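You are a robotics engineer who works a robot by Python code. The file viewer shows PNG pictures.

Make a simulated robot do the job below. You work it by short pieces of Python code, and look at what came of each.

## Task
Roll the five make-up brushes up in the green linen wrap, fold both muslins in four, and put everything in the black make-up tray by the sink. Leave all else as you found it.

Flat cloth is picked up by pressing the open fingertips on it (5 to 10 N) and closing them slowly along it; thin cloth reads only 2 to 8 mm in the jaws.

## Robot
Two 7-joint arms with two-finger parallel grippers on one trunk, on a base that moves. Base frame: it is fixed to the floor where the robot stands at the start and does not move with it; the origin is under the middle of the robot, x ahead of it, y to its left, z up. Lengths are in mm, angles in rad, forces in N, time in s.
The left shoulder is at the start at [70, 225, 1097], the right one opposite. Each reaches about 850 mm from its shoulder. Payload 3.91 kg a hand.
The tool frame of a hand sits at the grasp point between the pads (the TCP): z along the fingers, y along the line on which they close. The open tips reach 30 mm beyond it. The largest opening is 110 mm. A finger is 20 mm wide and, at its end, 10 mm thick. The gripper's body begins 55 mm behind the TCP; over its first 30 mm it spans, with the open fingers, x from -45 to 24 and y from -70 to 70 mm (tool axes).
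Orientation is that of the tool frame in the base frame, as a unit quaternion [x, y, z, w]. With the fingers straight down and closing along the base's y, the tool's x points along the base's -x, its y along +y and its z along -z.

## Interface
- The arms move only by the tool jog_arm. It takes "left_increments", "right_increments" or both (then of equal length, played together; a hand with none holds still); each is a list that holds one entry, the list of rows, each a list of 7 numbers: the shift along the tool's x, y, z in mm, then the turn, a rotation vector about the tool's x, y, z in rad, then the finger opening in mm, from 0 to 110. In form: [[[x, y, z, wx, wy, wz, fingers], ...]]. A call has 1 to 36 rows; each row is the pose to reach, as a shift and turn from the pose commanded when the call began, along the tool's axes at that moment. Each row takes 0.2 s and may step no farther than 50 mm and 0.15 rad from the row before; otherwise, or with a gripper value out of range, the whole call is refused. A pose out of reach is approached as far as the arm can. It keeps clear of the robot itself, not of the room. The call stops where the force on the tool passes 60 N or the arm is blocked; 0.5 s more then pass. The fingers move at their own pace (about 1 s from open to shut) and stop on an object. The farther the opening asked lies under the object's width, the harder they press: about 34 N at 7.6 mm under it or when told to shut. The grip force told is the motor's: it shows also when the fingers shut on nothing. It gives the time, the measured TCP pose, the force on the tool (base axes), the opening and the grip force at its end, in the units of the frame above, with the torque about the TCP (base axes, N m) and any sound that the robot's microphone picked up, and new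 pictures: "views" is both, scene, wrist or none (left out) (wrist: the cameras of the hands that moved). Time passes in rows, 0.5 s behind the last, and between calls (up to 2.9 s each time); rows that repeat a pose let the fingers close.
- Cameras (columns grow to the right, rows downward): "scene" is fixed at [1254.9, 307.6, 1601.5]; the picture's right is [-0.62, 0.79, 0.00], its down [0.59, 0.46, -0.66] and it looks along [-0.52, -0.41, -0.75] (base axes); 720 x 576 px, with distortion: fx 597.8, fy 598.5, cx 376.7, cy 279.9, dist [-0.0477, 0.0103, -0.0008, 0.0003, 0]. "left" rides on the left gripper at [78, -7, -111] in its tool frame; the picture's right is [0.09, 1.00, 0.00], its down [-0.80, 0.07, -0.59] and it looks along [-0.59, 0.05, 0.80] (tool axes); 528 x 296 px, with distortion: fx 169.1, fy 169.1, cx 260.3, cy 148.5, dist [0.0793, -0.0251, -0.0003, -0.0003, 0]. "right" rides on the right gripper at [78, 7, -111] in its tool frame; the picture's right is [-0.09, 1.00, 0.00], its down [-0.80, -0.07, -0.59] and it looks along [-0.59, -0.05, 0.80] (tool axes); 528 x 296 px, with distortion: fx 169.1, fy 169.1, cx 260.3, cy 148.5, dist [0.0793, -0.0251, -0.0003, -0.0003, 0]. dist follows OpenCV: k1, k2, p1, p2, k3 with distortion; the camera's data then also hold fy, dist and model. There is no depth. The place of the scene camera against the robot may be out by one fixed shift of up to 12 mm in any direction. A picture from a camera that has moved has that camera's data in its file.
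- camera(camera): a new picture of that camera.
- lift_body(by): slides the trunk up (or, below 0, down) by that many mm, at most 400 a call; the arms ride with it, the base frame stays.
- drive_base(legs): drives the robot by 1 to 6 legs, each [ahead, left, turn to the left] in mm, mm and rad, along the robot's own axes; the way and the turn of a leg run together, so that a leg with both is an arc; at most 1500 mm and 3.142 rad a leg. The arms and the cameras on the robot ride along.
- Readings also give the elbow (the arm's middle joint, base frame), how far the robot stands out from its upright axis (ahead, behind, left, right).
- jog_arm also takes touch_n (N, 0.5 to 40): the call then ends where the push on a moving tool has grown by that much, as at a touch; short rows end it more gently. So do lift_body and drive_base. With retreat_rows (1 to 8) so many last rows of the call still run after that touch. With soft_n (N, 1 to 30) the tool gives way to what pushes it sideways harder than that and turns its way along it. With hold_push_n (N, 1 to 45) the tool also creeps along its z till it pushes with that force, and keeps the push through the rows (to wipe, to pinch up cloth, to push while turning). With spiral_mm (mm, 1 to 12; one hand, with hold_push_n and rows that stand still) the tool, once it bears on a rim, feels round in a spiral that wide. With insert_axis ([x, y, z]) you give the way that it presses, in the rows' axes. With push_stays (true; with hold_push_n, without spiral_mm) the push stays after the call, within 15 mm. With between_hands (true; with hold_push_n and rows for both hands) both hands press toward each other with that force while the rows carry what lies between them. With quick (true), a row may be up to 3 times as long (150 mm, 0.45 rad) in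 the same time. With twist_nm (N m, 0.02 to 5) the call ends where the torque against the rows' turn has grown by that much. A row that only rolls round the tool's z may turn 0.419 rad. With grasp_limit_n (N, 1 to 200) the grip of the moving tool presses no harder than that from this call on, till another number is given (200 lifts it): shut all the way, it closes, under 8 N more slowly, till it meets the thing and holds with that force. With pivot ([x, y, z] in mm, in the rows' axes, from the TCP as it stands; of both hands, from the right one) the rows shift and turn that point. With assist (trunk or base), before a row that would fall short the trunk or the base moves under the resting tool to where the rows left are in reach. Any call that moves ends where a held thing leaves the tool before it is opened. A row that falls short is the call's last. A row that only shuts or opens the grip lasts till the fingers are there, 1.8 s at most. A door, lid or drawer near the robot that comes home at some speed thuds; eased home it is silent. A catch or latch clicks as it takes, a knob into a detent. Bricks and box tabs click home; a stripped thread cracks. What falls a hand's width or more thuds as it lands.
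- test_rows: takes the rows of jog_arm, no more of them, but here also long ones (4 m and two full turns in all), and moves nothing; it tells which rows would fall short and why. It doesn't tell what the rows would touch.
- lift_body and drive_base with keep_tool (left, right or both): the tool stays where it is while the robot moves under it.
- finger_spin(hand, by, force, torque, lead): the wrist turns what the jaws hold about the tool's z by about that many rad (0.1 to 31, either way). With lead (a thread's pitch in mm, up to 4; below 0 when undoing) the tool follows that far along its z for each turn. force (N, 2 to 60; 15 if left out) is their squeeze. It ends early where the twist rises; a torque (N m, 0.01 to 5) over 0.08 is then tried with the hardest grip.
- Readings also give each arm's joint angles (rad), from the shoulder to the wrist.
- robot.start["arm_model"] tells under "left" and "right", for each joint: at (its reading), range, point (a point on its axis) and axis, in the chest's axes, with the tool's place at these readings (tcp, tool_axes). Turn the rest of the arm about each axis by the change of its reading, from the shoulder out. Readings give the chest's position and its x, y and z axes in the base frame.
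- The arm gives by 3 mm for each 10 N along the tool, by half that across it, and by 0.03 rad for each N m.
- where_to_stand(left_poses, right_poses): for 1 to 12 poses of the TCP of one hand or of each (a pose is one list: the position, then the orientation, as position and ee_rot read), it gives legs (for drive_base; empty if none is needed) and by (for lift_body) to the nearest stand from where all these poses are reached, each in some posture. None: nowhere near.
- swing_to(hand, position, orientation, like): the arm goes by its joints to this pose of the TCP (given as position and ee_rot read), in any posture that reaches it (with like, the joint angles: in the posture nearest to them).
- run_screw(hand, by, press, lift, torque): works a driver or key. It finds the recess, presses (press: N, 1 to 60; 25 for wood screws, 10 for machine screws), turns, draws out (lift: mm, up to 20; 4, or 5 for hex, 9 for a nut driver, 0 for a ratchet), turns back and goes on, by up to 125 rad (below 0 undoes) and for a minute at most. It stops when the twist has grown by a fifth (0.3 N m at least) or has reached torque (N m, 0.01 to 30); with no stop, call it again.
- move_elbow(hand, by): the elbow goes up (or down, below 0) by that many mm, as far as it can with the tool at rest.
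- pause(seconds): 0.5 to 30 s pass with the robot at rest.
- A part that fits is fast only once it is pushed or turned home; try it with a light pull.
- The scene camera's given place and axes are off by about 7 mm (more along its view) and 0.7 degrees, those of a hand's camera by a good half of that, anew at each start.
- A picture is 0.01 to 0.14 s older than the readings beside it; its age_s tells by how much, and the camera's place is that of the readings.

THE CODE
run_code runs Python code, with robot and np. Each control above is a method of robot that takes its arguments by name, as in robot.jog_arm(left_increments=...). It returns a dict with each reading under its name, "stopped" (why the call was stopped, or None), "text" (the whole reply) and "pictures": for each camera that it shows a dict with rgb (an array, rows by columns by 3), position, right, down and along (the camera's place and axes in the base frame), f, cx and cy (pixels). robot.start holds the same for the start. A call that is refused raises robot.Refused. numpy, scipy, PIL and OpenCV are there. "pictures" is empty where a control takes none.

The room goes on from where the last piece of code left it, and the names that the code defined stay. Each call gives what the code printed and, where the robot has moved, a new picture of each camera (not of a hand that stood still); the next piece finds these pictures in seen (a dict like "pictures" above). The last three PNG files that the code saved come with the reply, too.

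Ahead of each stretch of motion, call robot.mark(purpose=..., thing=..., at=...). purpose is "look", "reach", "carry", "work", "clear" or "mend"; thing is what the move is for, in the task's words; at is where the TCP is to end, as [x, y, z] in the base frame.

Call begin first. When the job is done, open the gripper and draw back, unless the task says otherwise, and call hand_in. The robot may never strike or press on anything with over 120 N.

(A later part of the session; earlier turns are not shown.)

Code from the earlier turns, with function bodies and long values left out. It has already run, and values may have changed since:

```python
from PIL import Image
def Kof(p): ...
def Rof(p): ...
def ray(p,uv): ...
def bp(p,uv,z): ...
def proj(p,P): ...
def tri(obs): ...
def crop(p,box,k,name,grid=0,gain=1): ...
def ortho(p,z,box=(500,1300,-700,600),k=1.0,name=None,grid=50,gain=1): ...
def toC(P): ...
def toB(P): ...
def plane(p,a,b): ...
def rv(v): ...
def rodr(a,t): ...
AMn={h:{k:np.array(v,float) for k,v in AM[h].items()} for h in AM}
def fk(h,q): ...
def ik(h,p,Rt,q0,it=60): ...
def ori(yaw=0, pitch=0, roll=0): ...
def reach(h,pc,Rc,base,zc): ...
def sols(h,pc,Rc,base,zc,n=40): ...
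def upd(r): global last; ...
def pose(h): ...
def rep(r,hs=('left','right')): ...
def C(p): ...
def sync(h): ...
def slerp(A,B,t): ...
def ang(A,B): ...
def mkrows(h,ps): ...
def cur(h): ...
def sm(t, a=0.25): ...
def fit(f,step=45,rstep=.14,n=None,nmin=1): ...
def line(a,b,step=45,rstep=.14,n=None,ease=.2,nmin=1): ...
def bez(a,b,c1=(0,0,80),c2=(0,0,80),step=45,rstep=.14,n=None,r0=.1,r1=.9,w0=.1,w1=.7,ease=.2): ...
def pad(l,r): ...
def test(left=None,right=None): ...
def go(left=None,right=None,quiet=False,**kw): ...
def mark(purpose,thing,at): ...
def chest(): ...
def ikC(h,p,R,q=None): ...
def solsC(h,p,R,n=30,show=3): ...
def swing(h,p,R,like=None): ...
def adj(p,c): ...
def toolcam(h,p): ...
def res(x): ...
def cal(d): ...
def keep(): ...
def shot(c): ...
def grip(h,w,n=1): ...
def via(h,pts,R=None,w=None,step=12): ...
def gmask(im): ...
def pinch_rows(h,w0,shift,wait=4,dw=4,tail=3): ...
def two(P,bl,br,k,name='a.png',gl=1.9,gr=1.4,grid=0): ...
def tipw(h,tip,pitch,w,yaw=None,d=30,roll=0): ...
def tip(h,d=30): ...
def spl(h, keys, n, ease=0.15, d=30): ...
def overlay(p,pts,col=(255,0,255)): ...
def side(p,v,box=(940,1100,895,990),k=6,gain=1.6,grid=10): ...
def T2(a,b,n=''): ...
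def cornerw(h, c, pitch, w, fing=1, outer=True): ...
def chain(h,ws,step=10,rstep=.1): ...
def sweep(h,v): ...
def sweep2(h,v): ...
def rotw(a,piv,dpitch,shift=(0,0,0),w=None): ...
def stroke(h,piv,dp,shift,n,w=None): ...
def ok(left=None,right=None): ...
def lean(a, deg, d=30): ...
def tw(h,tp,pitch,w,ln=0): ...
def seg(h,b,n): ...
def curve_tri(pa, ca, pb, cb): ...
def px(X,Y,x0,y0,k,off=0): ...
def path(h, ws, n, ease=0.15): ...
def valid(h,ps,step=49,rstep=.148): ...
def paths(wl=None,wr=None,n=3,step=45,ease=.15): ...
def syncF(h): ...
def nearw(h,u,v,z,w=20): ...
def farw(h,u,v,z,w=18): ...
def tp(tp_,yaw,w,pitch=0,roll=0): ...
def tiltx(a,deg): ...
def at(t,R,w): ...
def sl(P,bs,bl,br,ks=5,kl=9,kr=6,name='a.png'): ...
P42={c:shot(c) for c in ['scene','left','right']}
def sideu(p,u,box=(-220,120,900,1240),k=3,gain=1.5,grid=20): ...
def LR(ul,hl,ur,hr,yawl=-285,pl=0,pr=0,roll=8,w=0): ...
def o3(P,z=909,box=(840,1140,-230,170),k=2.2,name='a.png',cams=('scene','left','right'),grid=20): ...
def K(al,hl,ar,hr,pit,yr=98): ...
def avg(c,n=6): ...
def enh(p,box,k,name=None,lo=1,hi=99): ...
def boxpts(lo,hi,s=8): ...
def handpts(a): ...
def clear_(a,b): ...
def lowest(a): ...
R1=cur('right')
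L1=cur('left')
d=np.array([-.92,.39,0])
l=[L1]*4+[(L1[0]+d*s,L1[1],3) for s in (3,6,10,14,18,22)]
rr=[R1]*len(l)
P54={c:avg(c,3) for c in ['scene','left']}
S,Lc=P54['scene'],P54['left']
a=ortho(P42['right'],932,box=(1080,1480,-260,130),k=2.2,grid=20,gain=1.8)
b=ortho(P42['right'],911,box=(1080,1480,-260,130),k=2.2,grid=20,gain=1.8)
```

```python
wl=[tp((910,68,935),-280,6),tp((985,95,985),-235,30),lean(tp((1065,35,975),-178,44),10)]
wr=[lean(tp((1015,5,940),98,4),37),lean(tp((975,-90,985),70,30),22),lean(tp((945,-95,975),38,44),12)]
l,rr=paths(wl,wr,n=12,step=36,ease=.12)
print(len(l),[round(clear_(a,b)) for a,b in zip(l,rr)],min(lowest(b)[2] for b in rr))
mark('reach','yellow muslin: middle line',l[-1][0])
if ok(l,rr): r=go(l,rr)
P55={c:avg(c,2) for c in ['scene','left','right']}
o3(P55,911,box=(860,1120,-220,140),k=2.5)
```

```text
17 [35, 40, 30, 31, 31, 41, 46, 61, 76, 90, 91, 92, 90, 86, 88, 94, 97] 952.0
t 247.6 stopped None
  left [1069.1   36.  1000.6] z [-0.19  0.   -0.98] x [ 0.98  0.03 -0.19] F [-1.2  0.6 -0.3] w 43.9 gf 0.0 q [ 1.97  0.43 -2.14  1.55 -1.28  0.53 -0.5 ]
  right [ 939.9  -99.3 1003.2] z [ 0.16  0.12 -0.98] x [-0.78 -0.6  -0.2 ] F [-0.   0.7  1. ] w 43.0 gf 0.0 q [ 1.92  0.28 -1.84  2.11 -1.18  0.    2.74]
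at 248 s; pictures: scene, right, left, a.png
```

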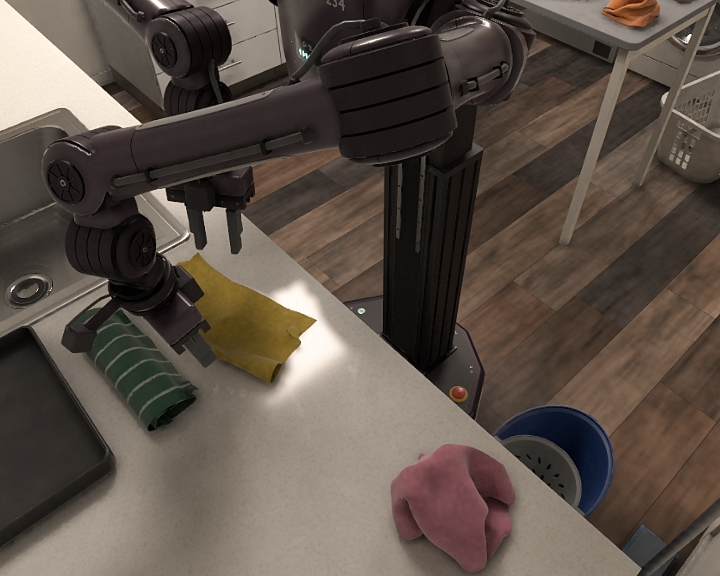

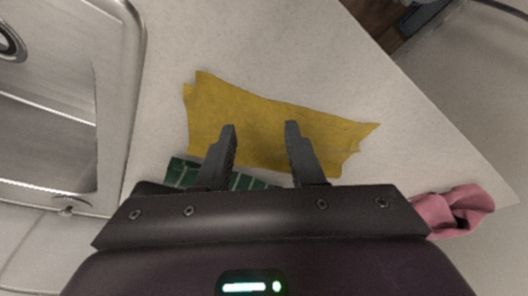

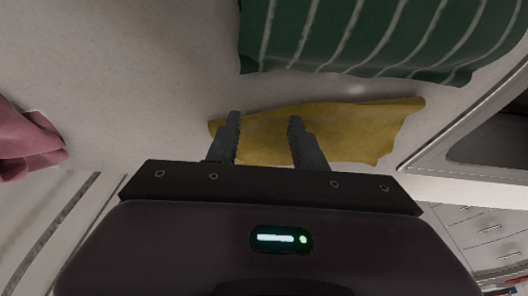

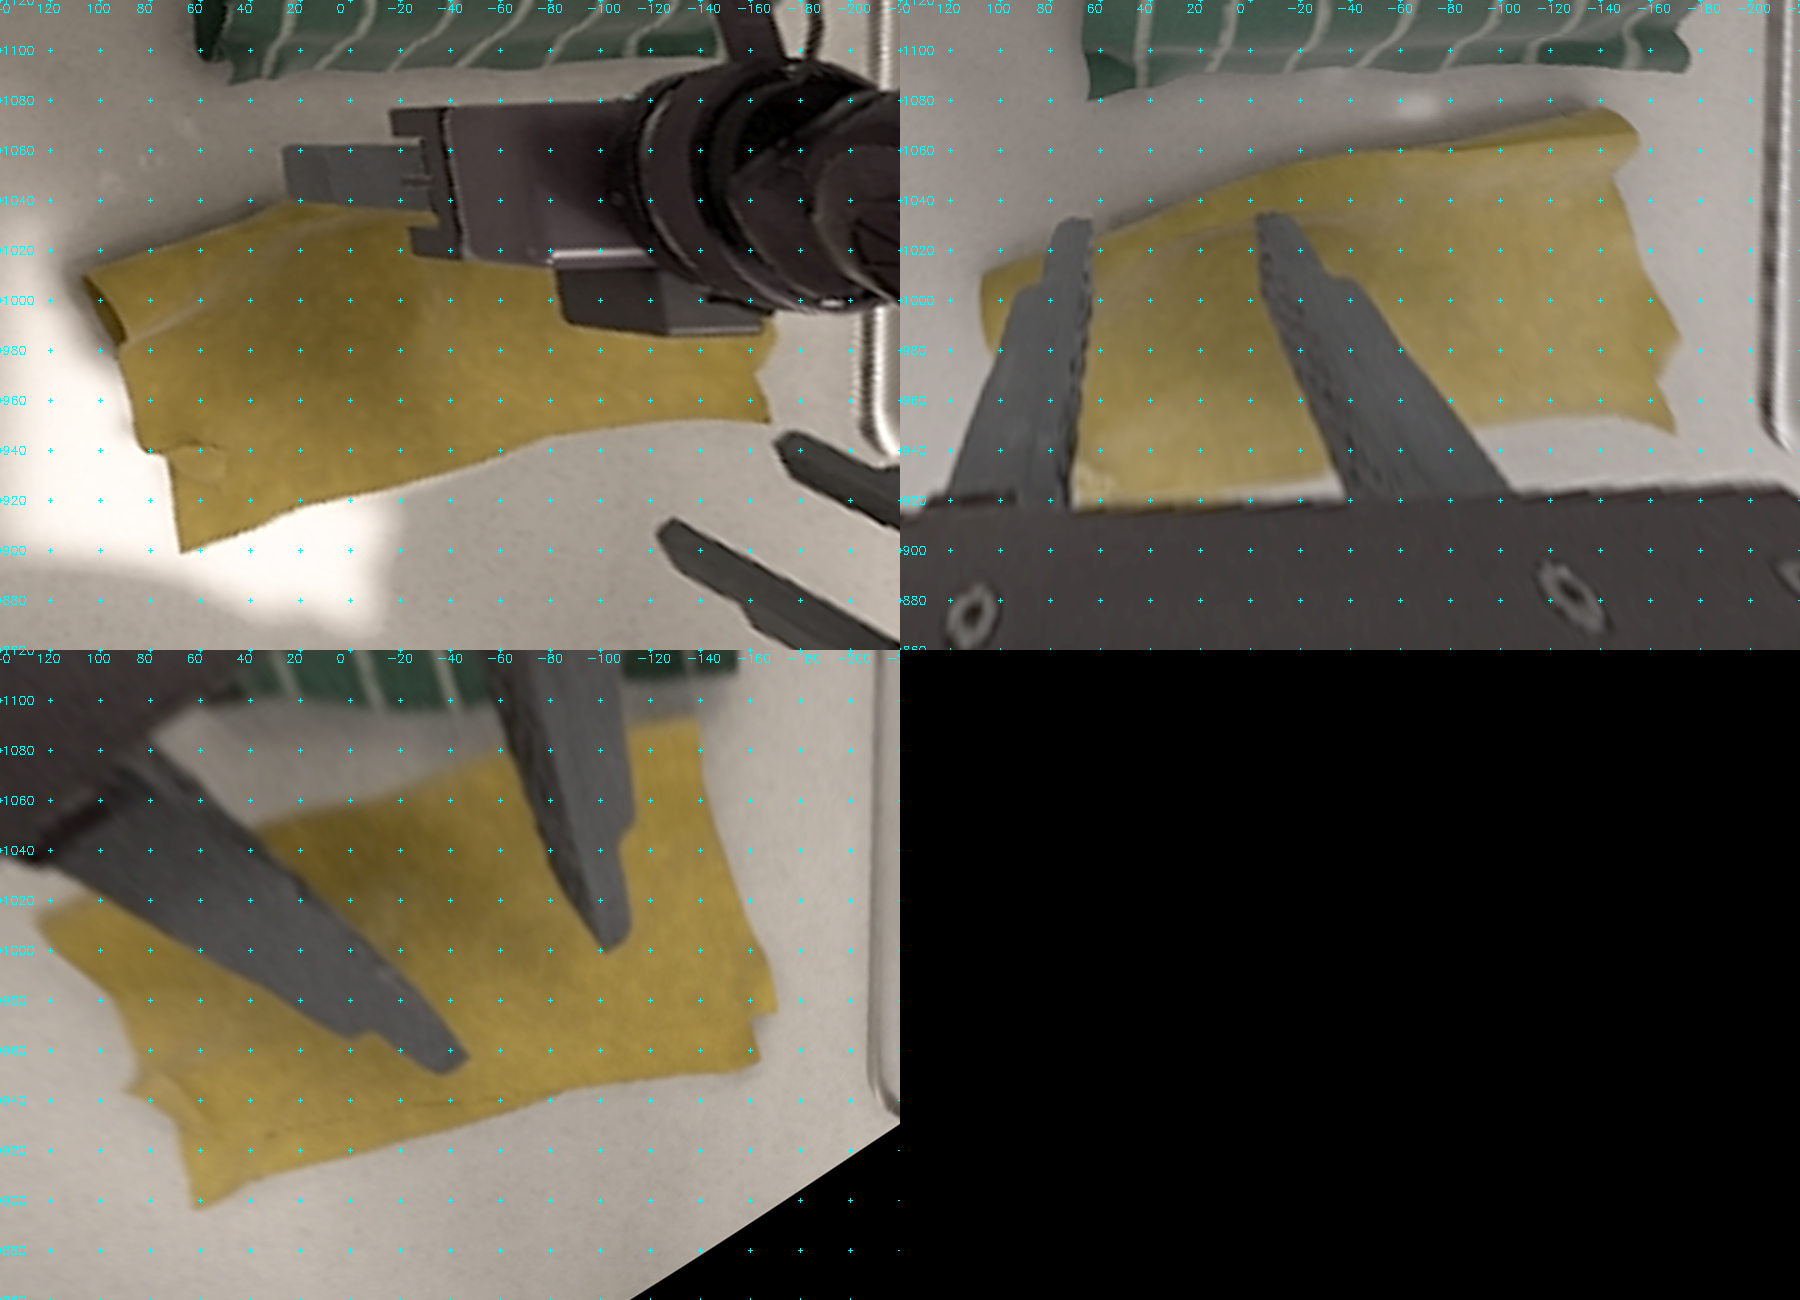

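```python
Lp=lean(tp((1037,-21,918),-165,40),11)
for yaw in (20,24,27,30,33):
    Rp=lean(tp((958,-42,918),yaw,40),10);print(yaw,ikC('right',Rp[0],Rp[1]),round(clear_(Lp,Rp)))
Rp=lean(tp((958,-42,918),28,40),10)
l,rr=paths([lean(tp((1042,-15,945),-166,40),11),Lp],[lean(tp((956,-46,945),29,40),10),Rp],n=6,step=25)
print(len(l),[round(clear_(a,b)) for a,b in zip(l,rr)],lowest(Lp),ok(l,rr))
```

```text
20 (array([ 1.69,  0.05, -1.83,  1.81, -1.27, -0.11,  2.97]), True) 18
24 (array([ 1.78,  0.04, -1.91,  1.83, -1.16, -0.06,  2.94]), True) 17
27 (array([ 1.78,  0.04, -1.91,  1.84, -1.15, -0.05,  2.88]), True) 16
30 (array([ 1.78,  0.05, -1.91,  1.84, -1.14, -0.05,  2.82]), True) 15
33 (array([ 1.78,  0.06, -1.92,  1.85, -1.13, -0.05,  2.77]), True) 14
6 [81, 58, 37, 25, 18, 15] [1057.   57.  997.] True
at 248 s; pictures: scene
```

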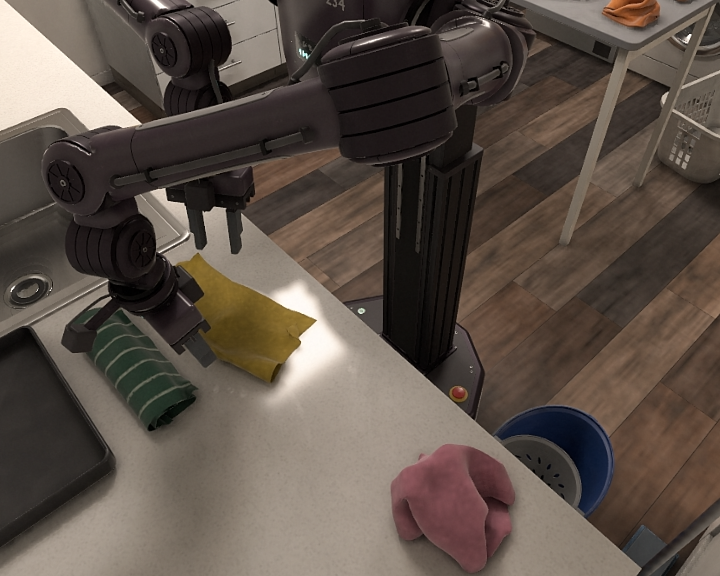

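```python
Rp=lean(tp((958,-42,918),25,40),10)
l,rr=paths([lean(tp((1042,-15,945),-166,40),11),Lp],[lean(tp((956,-46,945),26,40),10),Rp],n=6,step=25)
mark('reach','yellow muslin: middle line',Lp[0])
if ok(l,rr):
    r=go(l,rr)
    def prow(a,w0,w1,wait=4,dw=5,tail=2):
        n=int(np.ceil((w0-w1)/dw));return [(a[0],a[1],w0)]*wait+[(a[0],a[1],w0+(w1-w0)*i/n) for i in range(1,n+1)]+[(a[0],a[1],w1)]*tail
    mark('work','yellow muslin: pinch the middle line',Lp[0])
    r=go(prow(cur('left'),40,4),prow(cur('right'),40,4),hold_push_n=6,grasp_limit_n=14);syncF('left');syncF('right')
P56={c:shot(c) for c in ['scene','left','right']}
two(P56,(150,50,400,170),(130,50,400,190),3.5,'b.png')
```

```text
t 249.2 stopped None
  left [1040.6  -18.6  943.5] z [-0.2  -0.04 -0.98] x [ 0.95  0.25 -0.2 ] F [-0.5  0.9 -0.5] w 41.0 gf 0.1 q [ 1.8   0.38 -2.06  1.58 -1.2   0.41 -0.14]
  right [952.8 -44.6 945.6] z [ 0.15  0.06 -0.99] x [-0.89 -0.41 -0.17] F [ 0.6 -0.7 -0.2] w 40.0 gf 0.1 q [ 1.78  0.03 -1.91  1.84 -1.17 -0.05  2.93]
t 258.1 stopped None
  left [1039.9  -19.   942.7] z [-0.2  -0.04 -0.98] x [ 0.95  0.25 -0.2 ] F [-1.3 -0.2  4.9] w 3.0 gf 0.1 q [ 1.8   0.38 -2.06  1.58 -1.21  0.4  -0.14]
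  right [953.9 -44.2 943.1] z [ 0.16  0.07 -0.98] x [-0.9  -0.41 -0.17] F [-0.6 -0.3  7.6] w 3.5 gf 0.0 q [ 1.77  0.03 -1.91  1.83 -1.16 -0.07  2.93]
at 258 s; pictures: scene, right, left, b.png
```

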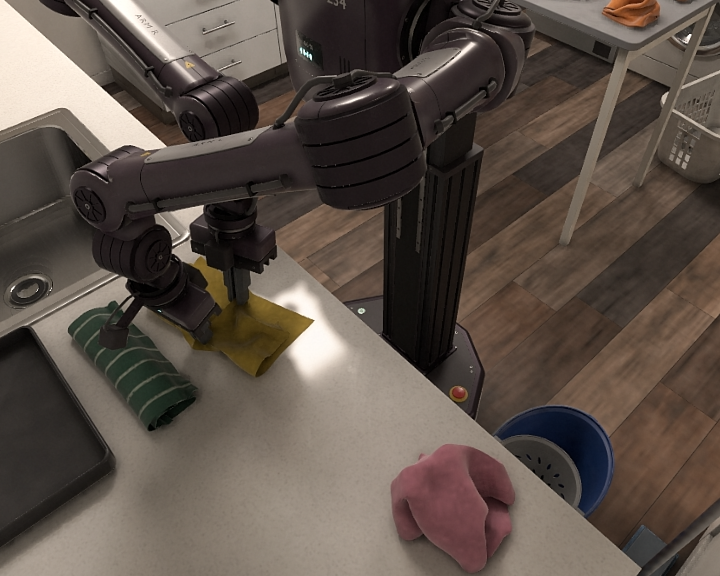

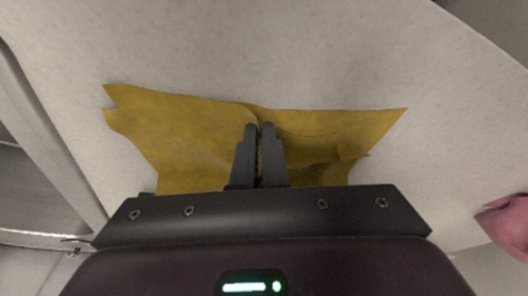

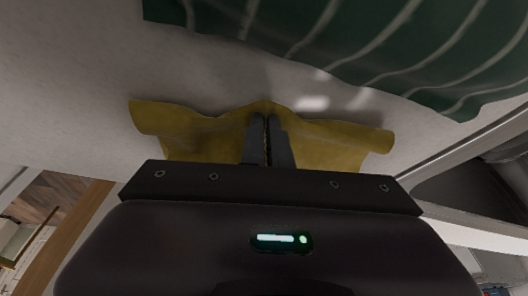

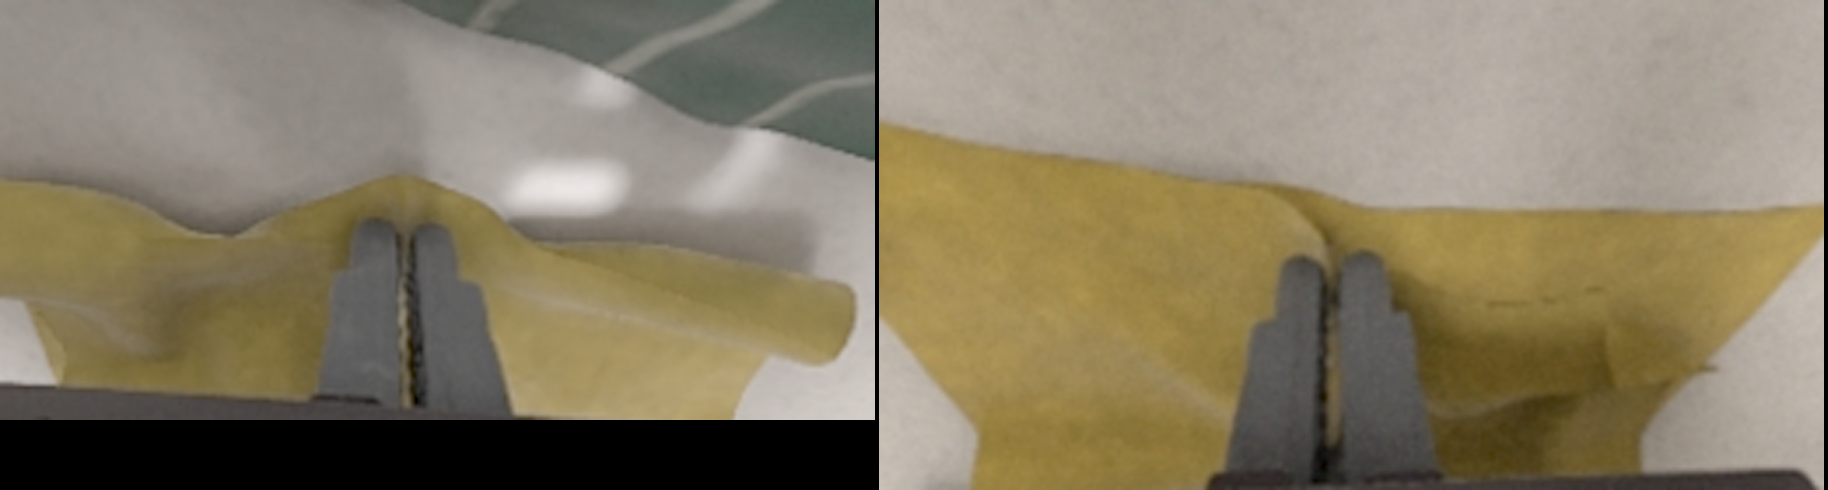

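```python
P57={c:avg(c,4) for c in ['scene','left','right']}
o3(P57,911,box=(860,1120,-220,140),k=2.5)
enh(P57['right'],(190,85,340,190),9,'b.png',lo=.5,hi=99.7)
enh(P57['scene'],(170,260,320,385),8,'c.png',lo=.5,hi=99.7)
```

```text
at 258 s; pictures: a.png, b.png, c.png
```

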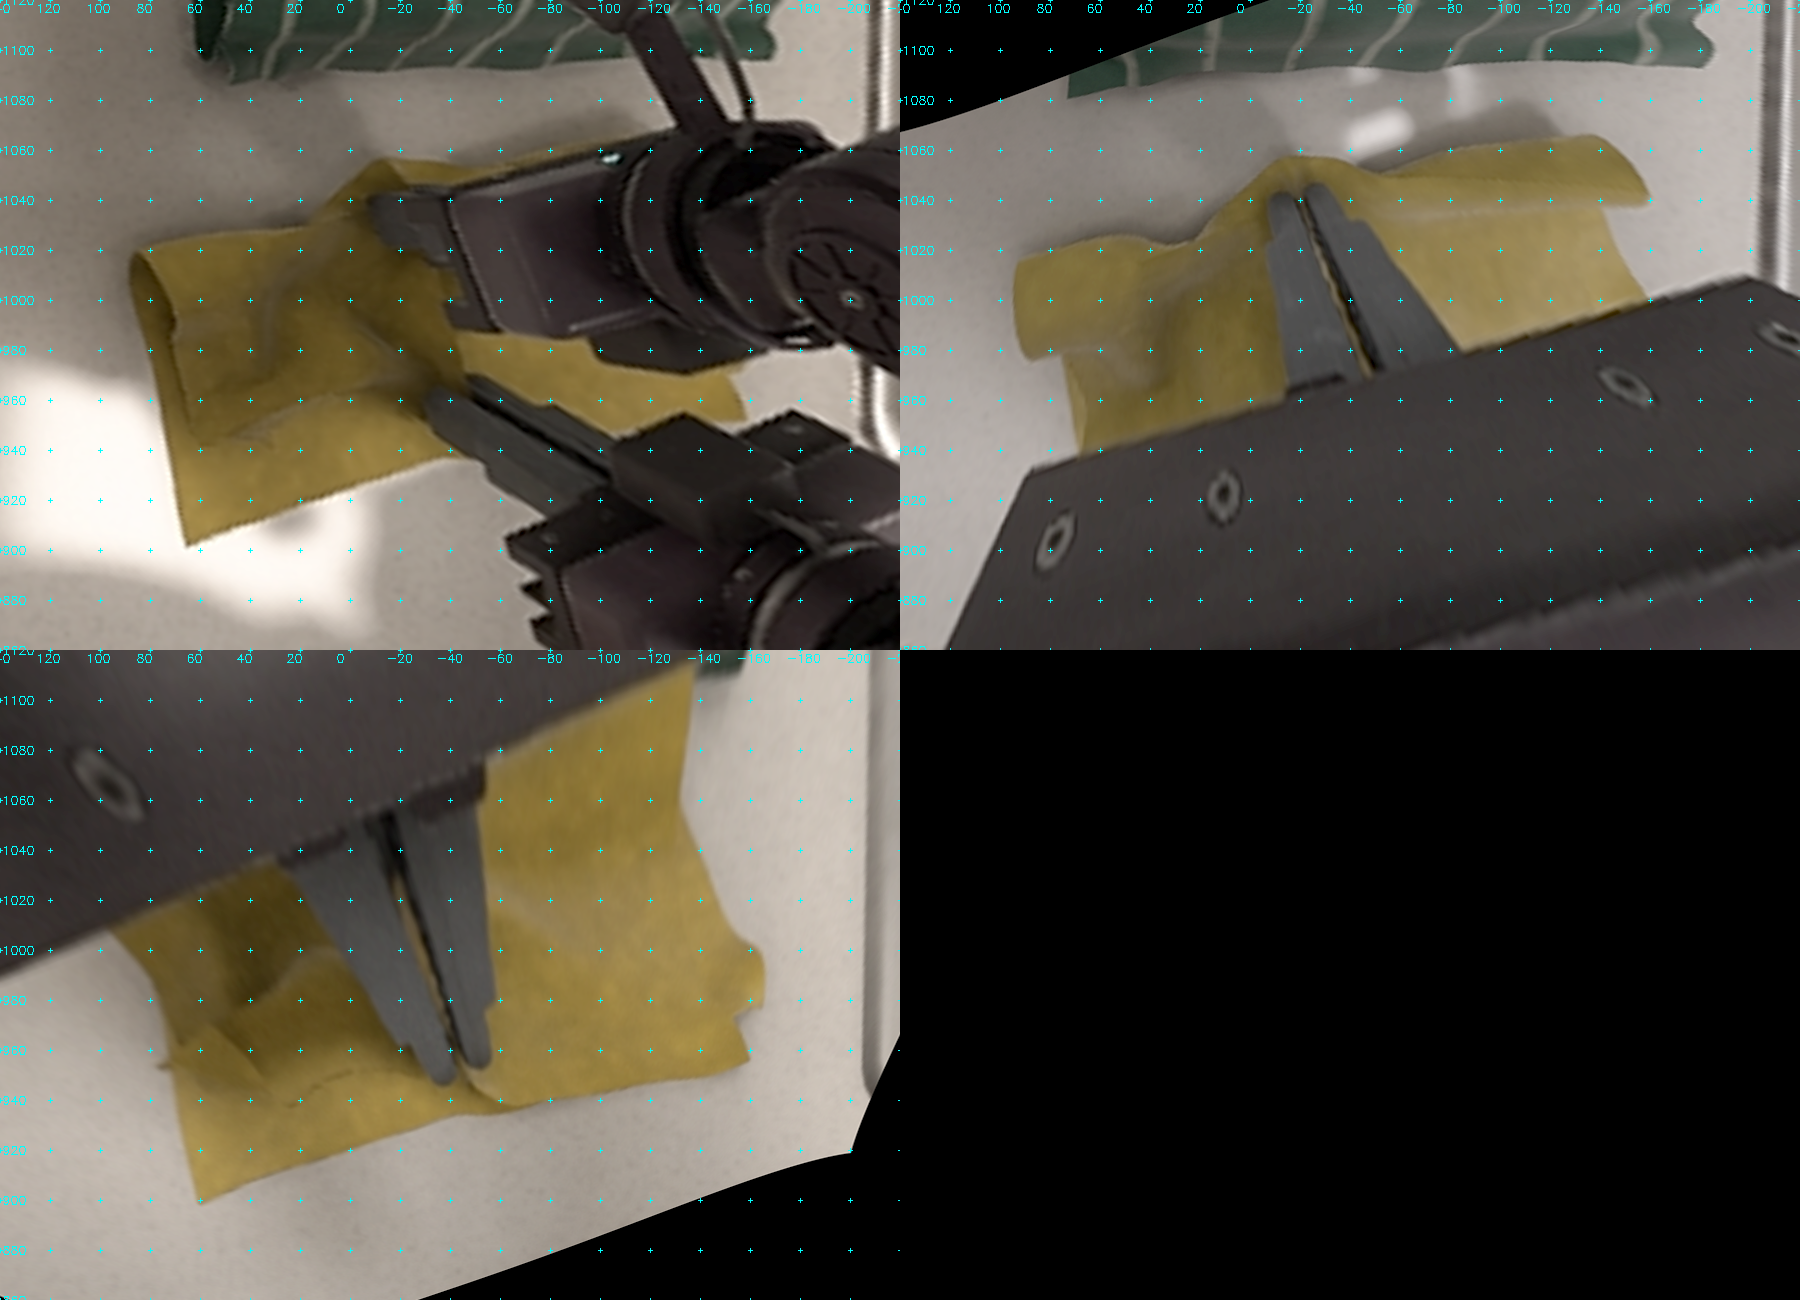

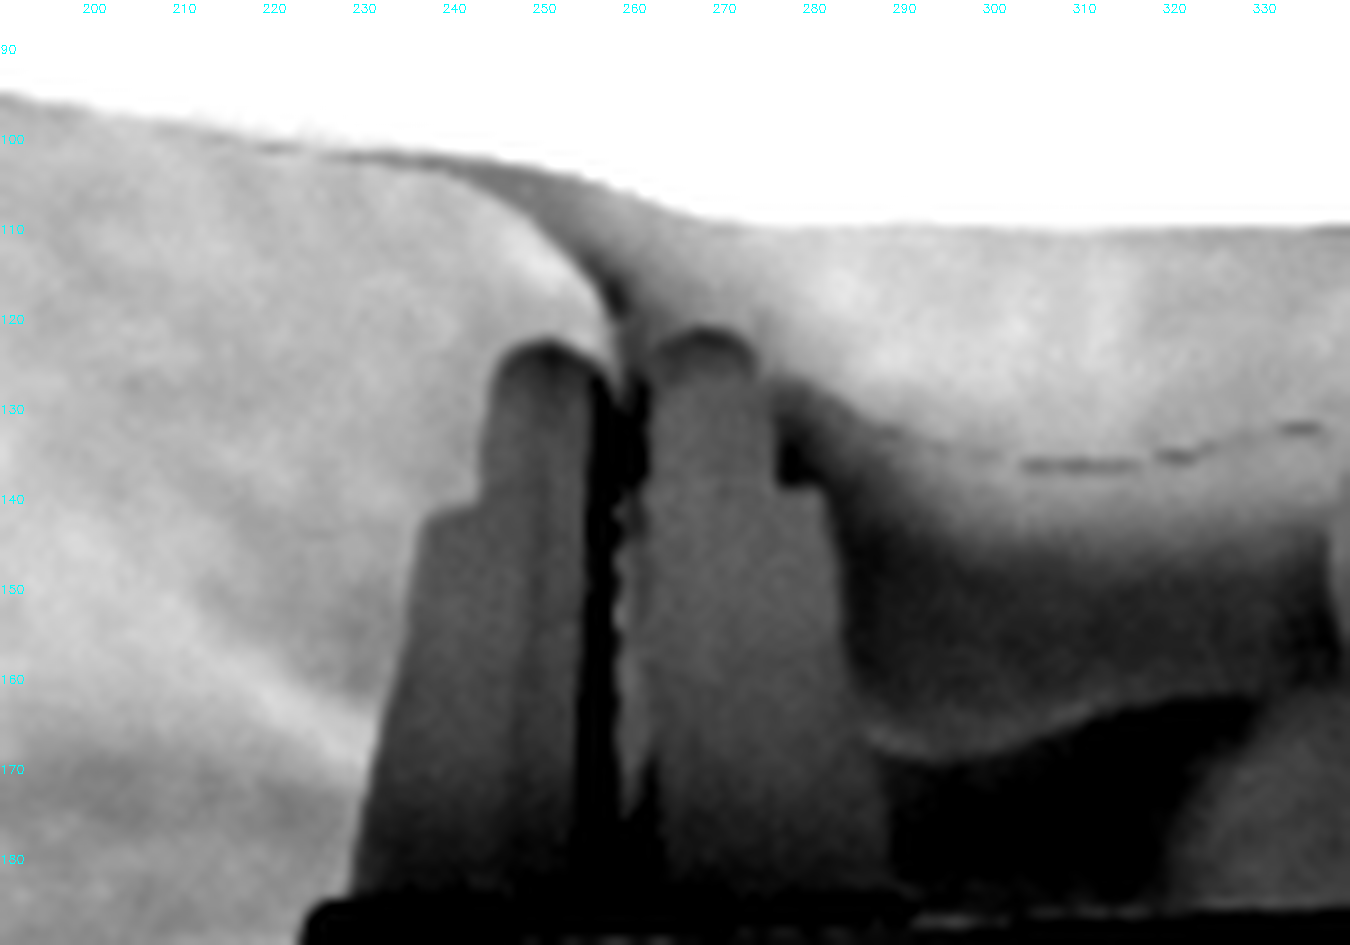

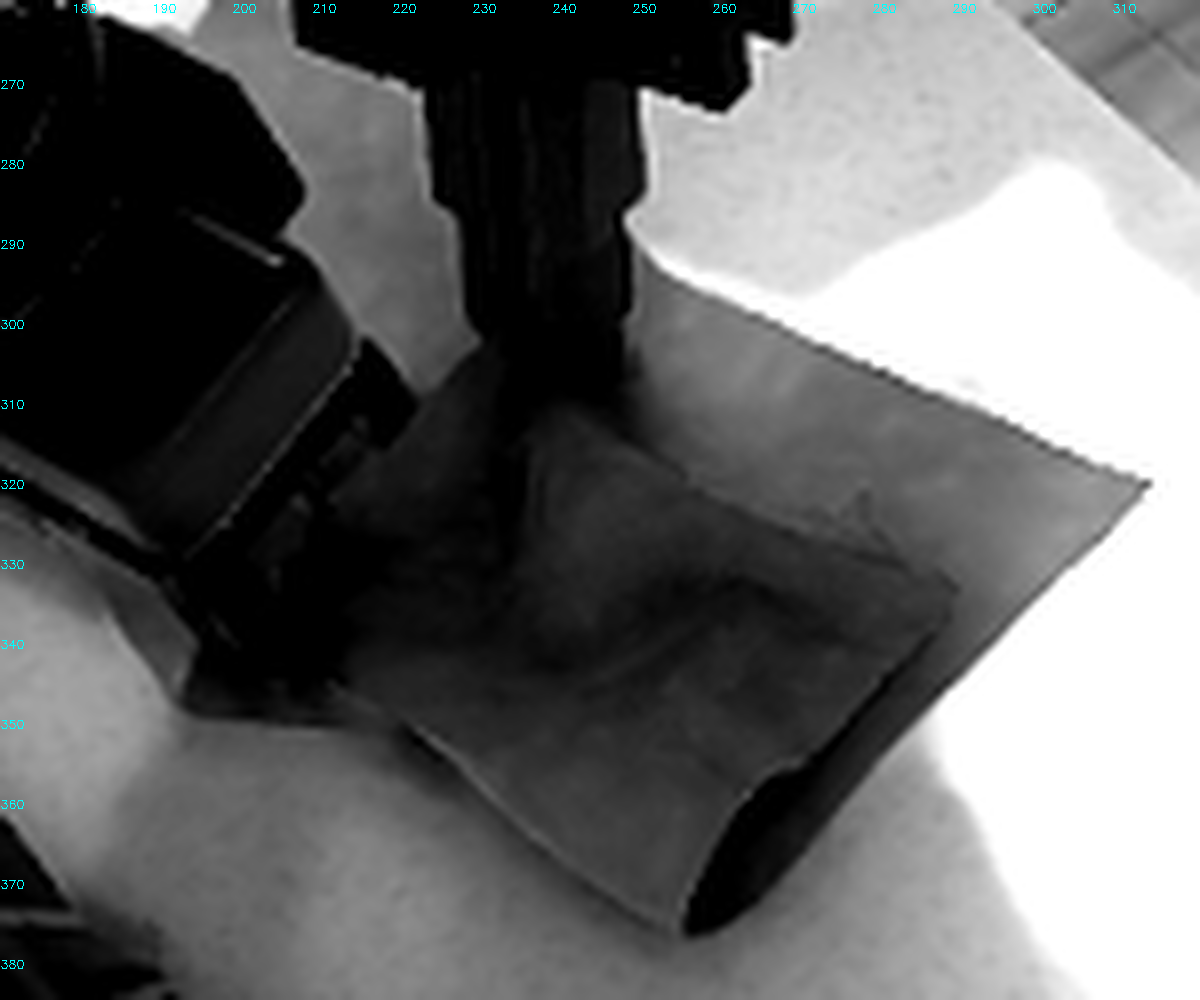

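```python
p,R,w=cur('right');e1=np.array([.967,.254,0])
T=lambda t,w_:lean(tp(t,24,w_),10)
rr=[(p+e1*4,R,4),(p+e1*9,R,4),(p+e1*9+[0,0,3],R,4),T((967,-40,920),16),T((962,-41,921),28),T((951,-44,920),28),T((944,-46,917),28)]
mark('mend','yellow muslin: lower layer',rr[-1][0])
if ok(None,rr): r=go(None,rr)
P58={c:avg(c,3) for c in ['right']}
enh(P58['right'],(190,85,340,190),9,'b.png',lo=.5,hi=99.7)
ortho(P58['right'],910,box=(890,1010,-120,30),k=7,name='a.png',grid=10,gain=1.2);
```

```text
t 259.9 stopped None
  right [938.5 -49.1 946.7] z [ 0.16  0.06 -0.99] x [-0.9  -0.4  -0.17] F [ 0.5 -1.3  0.3] w 27.7 gf 0.1 q [ 1.77  0.04 -1.89  1.88 -1.19 -0.08  2.98]
at 260 s; pictures: scene, right, b.png, a.png
```

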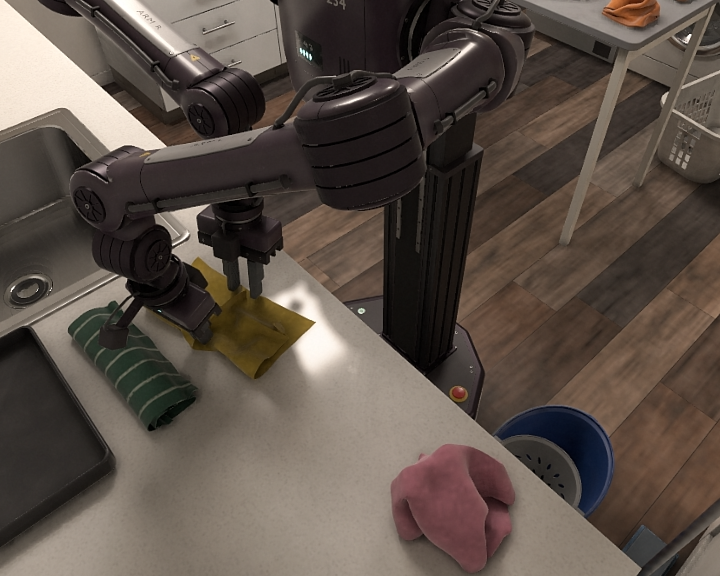

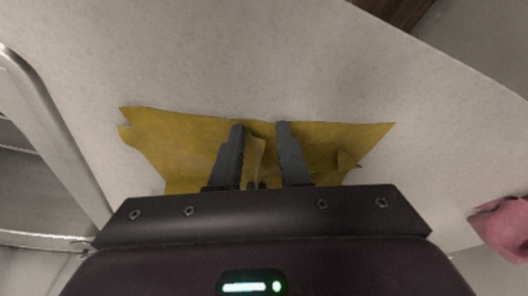

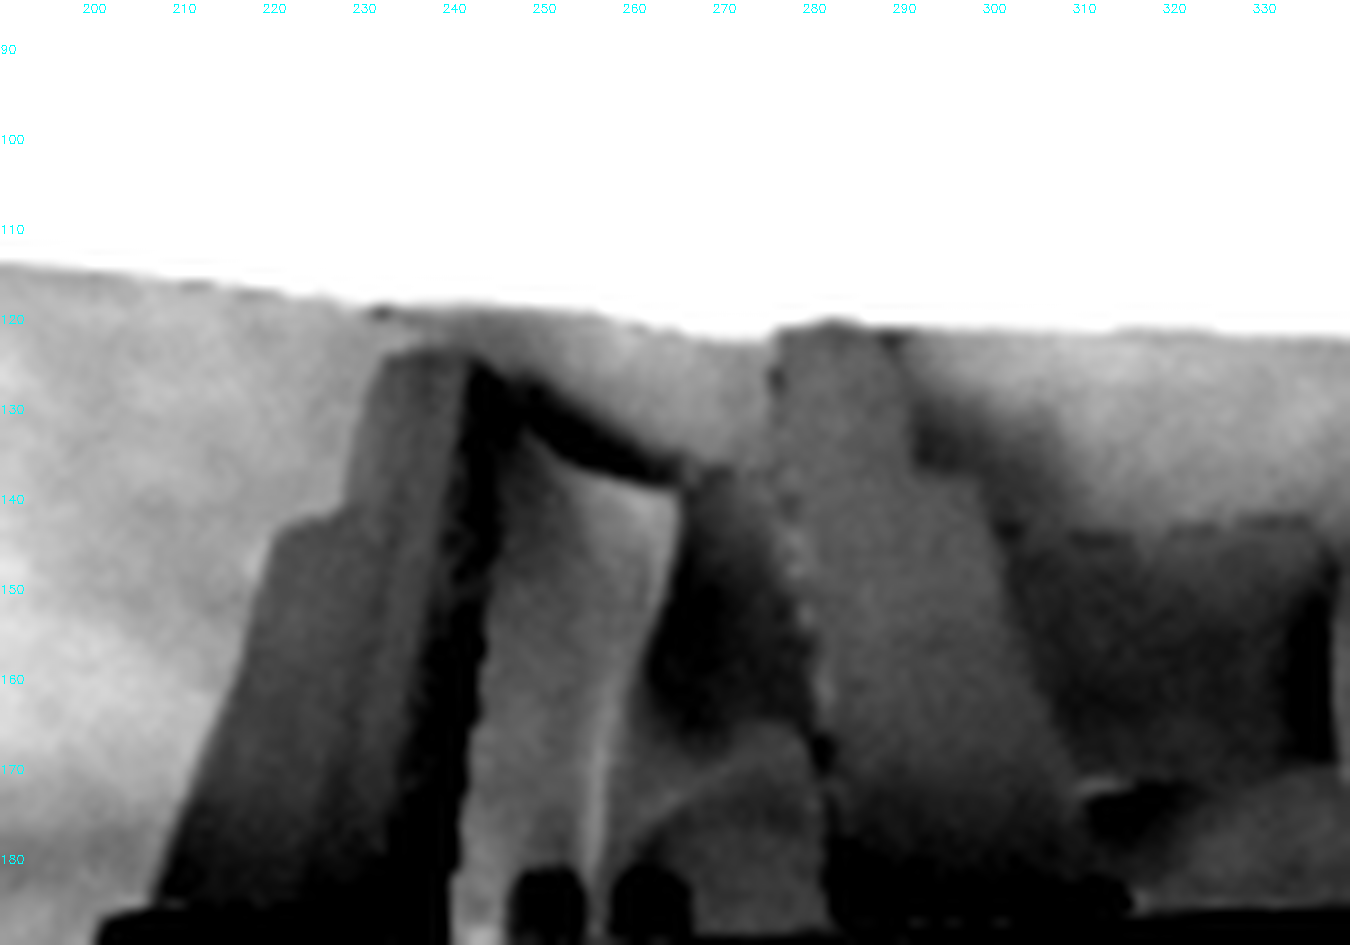

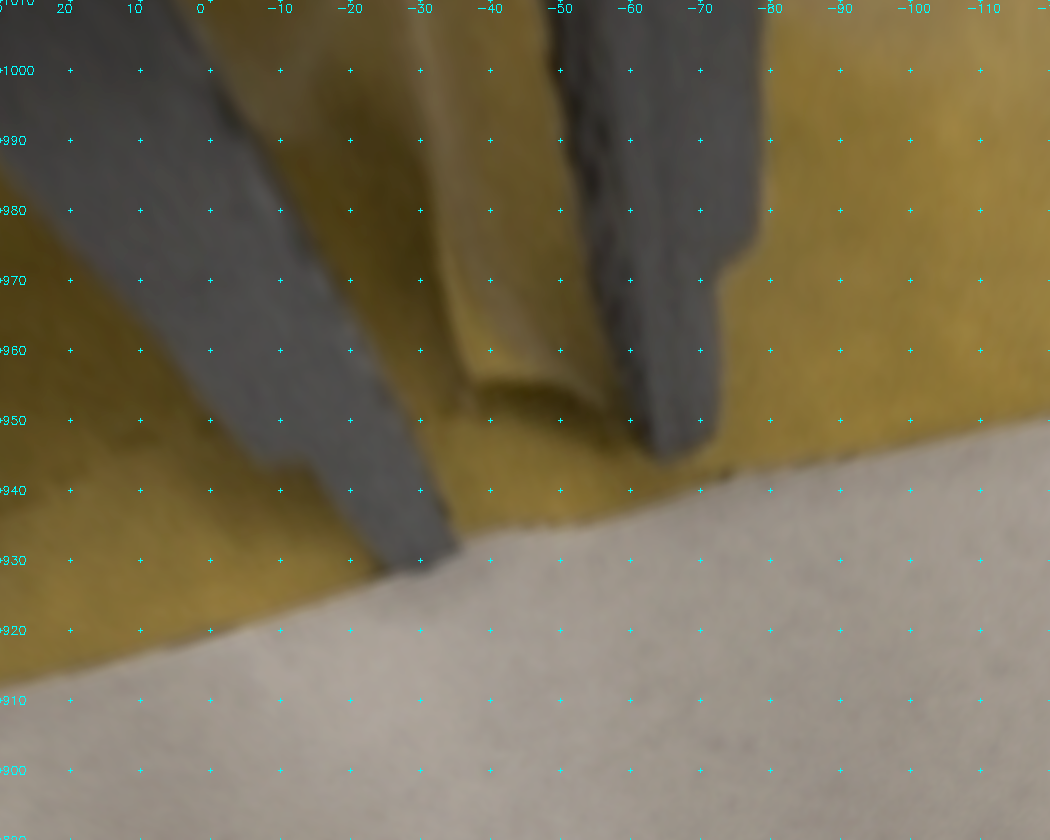

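```python
a=T((946.5,-45.5,914),28);y=a[1][:,1]
print(y)
n=7
rr=[a]*4+[(a[0]-y*12*i/n,a[1],28*(1-i/n)) for i in range(1,n+1)];rr+=[rr[-1]]*2
p,R,w=cur('left');l=[(p,R,4)]*(len(rr)-3)+[(p,R,0)]*3
mark('work','yellow muslin: pinch the middle line',rr[-1][0])
if ok(l,rr):
    r=go(l,rr,hold_push_n=6,grasp_limit_n=16);syncF('left');syncF('right')
P59={c:avg(c,3) for c in ['scene','left','right']}
enh(P59['right'],(190,85,340,190),9,'b.png',lo=.5,hi=99.7)
o3(P59,911,box=(860,1120,-220,140),k=2.5)
```

```text
[-0.41  0.91  0.  ]
t 263.1 stopped None
  left [1039.7  -19.1  942.6] z [-0.2  -0.05 -0.98] x [ 0.95  0.25 -0.2 ] F [-1.7  0.3  7.4] w 2.0 gf 17.2 q [ 1.79  0.39 -2.05  1.58 -1.2   0.4  -0.14]
  right [946.2 -57.9 943. ] z [ 0.15  0.07 -0.99] x [-0.9  -0.41 -0.17] F [0.8 0.6 5.1] w 2.0 gf 16.5 q [ 1.76  0.08 -1.9   1.89 -1.18 -0.09  2.94]
at 263 s; pictures: scene, right, b.png, a.png
```

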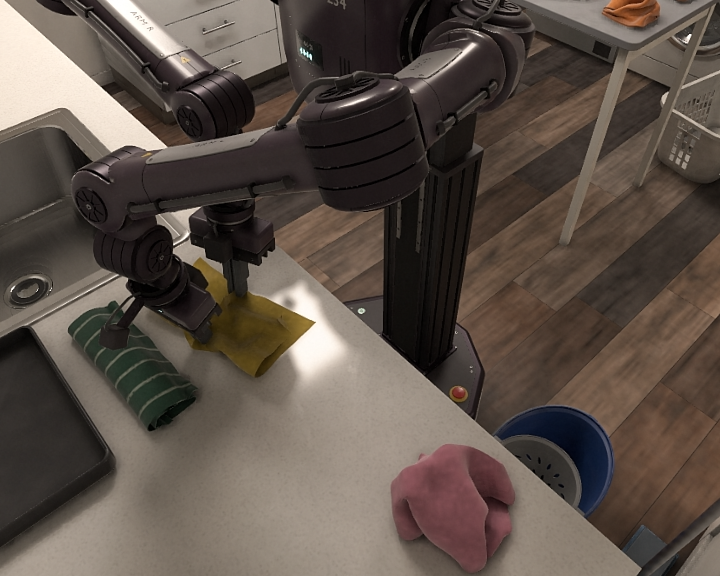

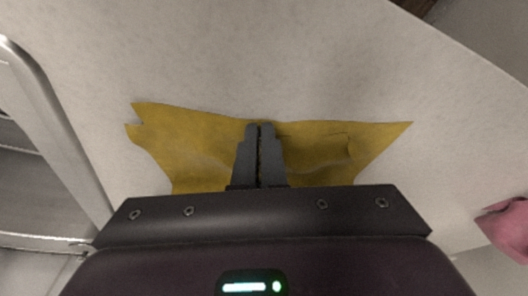

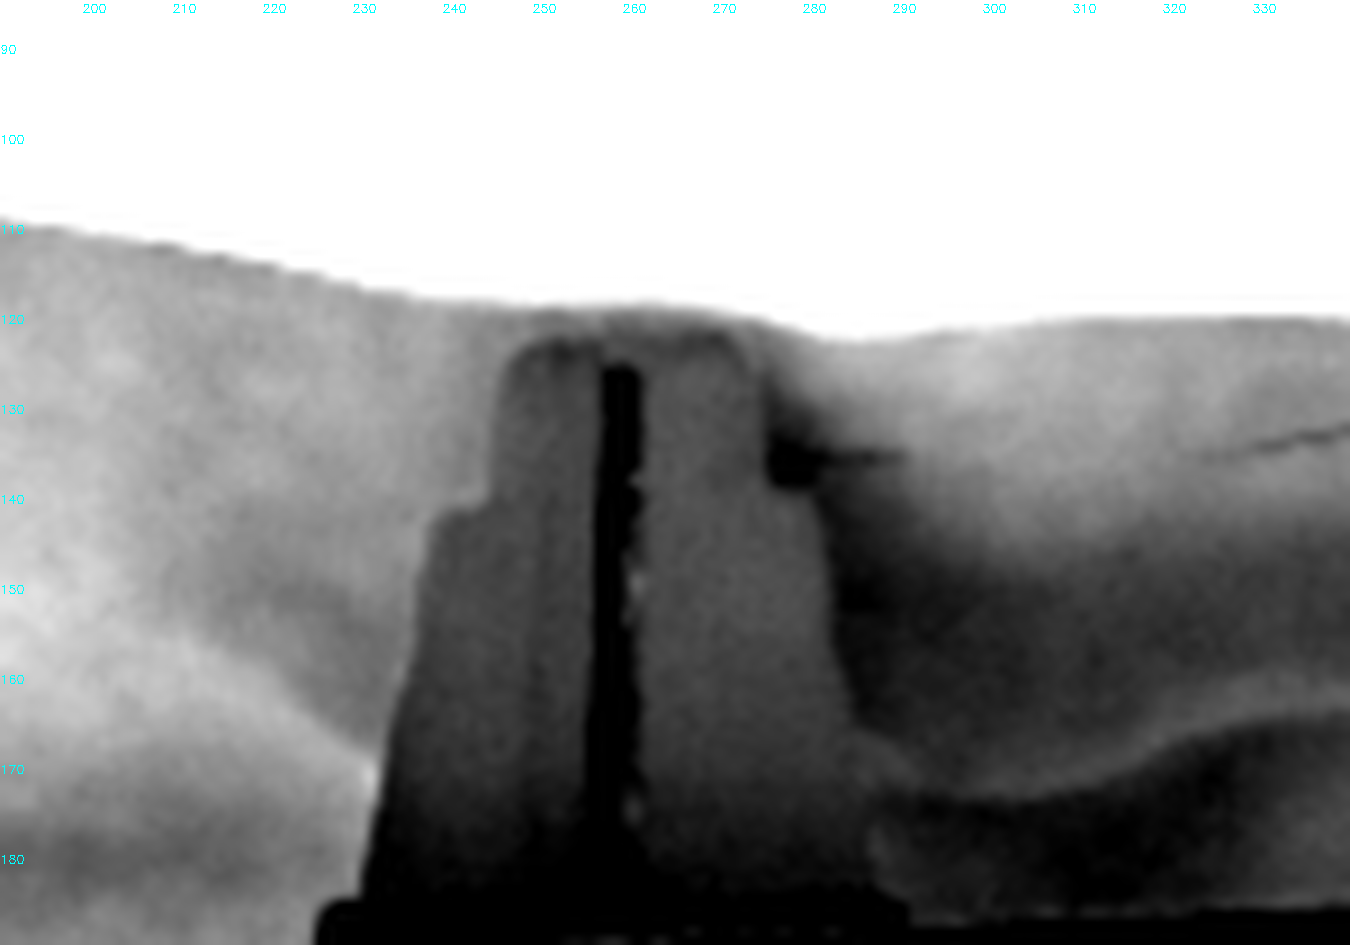

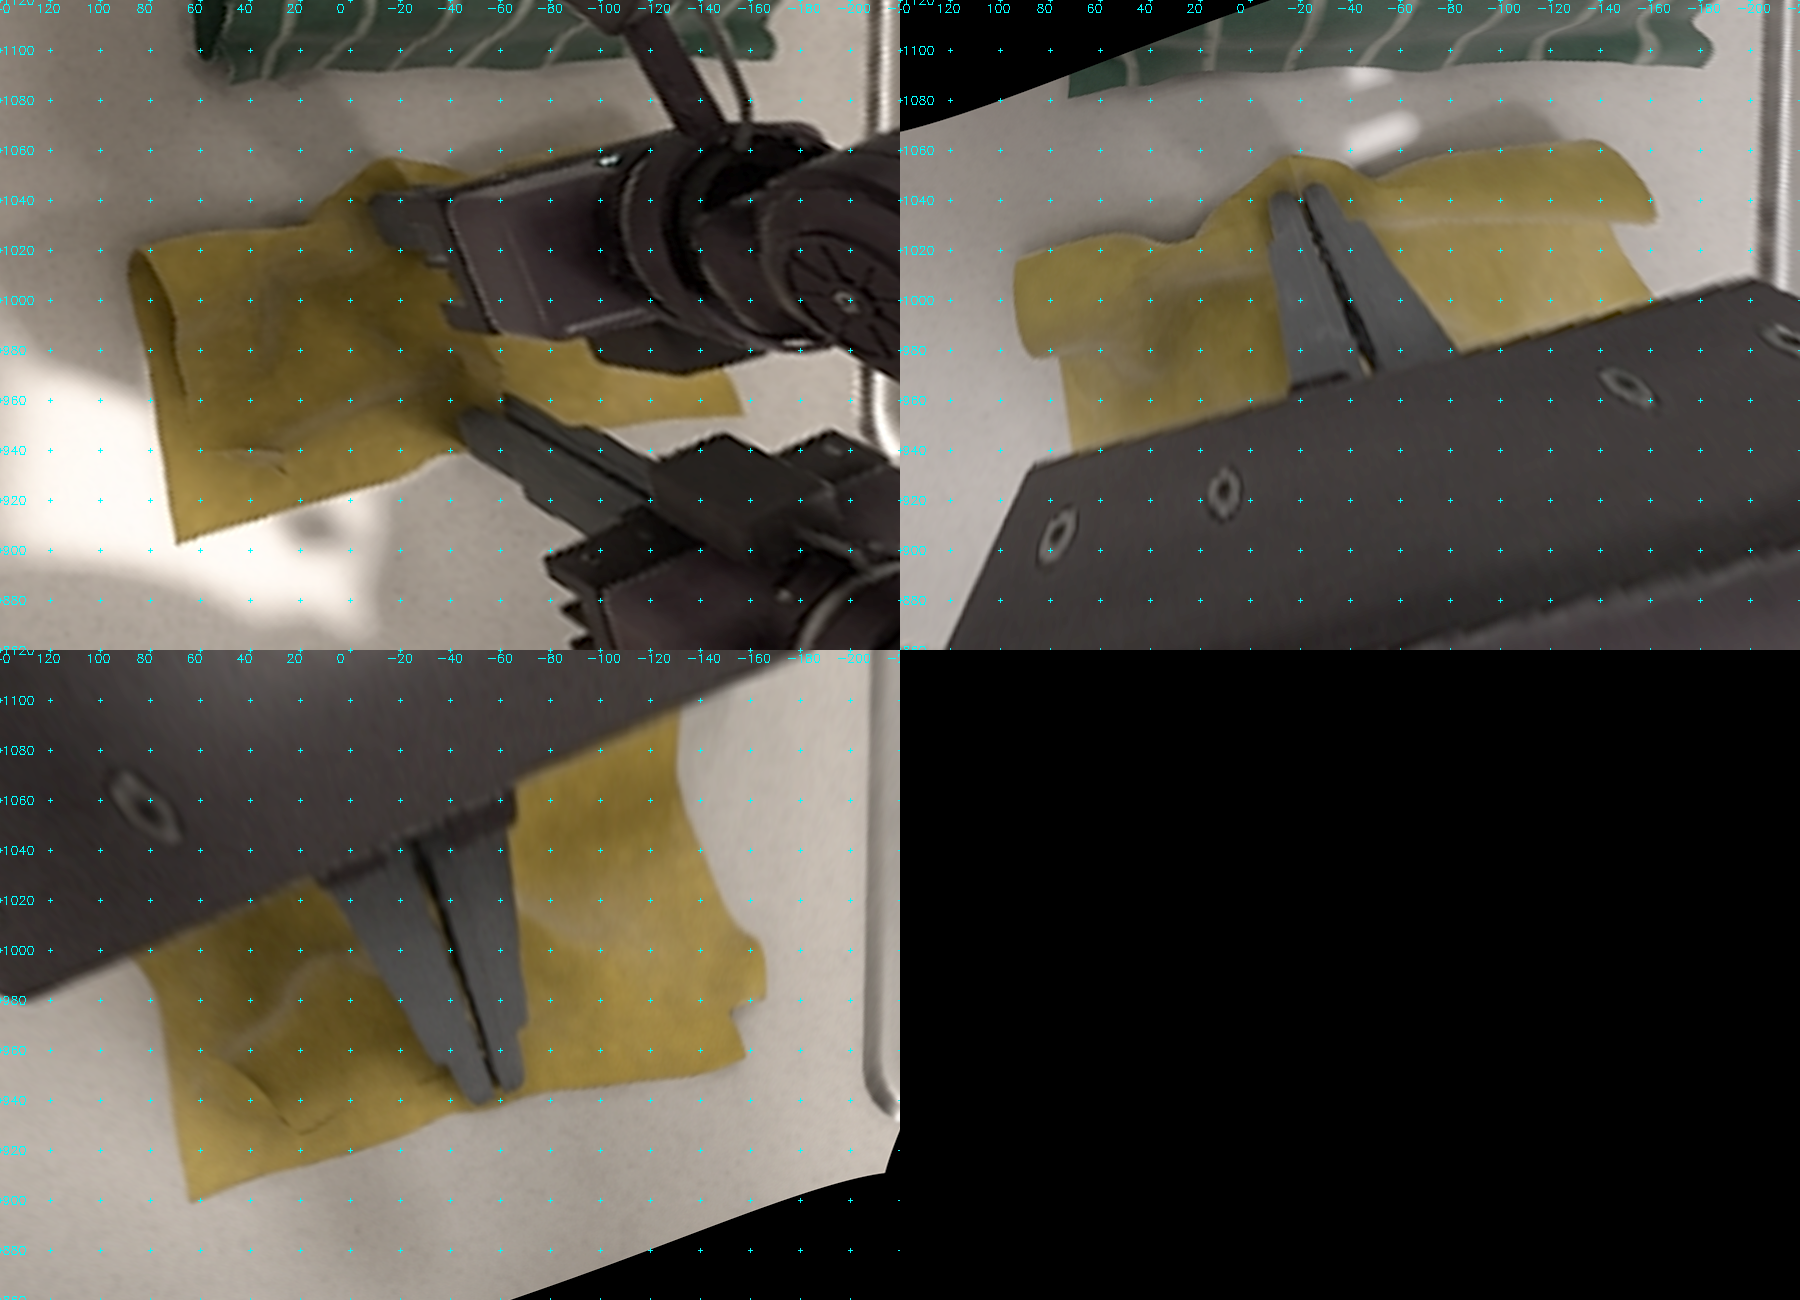

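```python
T=lambda t,w_,ln=10,yaw=25:lean(tp(t,yaw,w_),ln)
rr=[T((953,-54,920),0),T((962,-51,926),0),T((972,-47,926),0,11),T((975,-46,921),0,11),T((975,-46,921),16,11),T((972,-46,925),28,12),T((962,-47,925),28,13),T((953,-46,921),28,14),T((950,-45,918),28,14)]
print([round(clear_(cur('left'),b)) for b in rr])
mark('mend','yellow muslin: lower layer',rr[-1][0])
if min(clear_(cur('left'),b) for b in rr)>5 and ok(None,rr):
    r=go(None,rr)
    P60={c:avg(c,3) for c in ['right']}
    enh(P60['right'],(190,85,340,190),9,'b.png',lo=.5,hi=99.7)
    ortho(P60['right'],910,box=(890,1010,-120,30),k=7,name='a.png',grid=10,gain=1.2);
```

```text
[24, 16, 8, 4, 4, 9, 19, 29, 31]
at 263 s; pictures: none, as the robot has not moved
```

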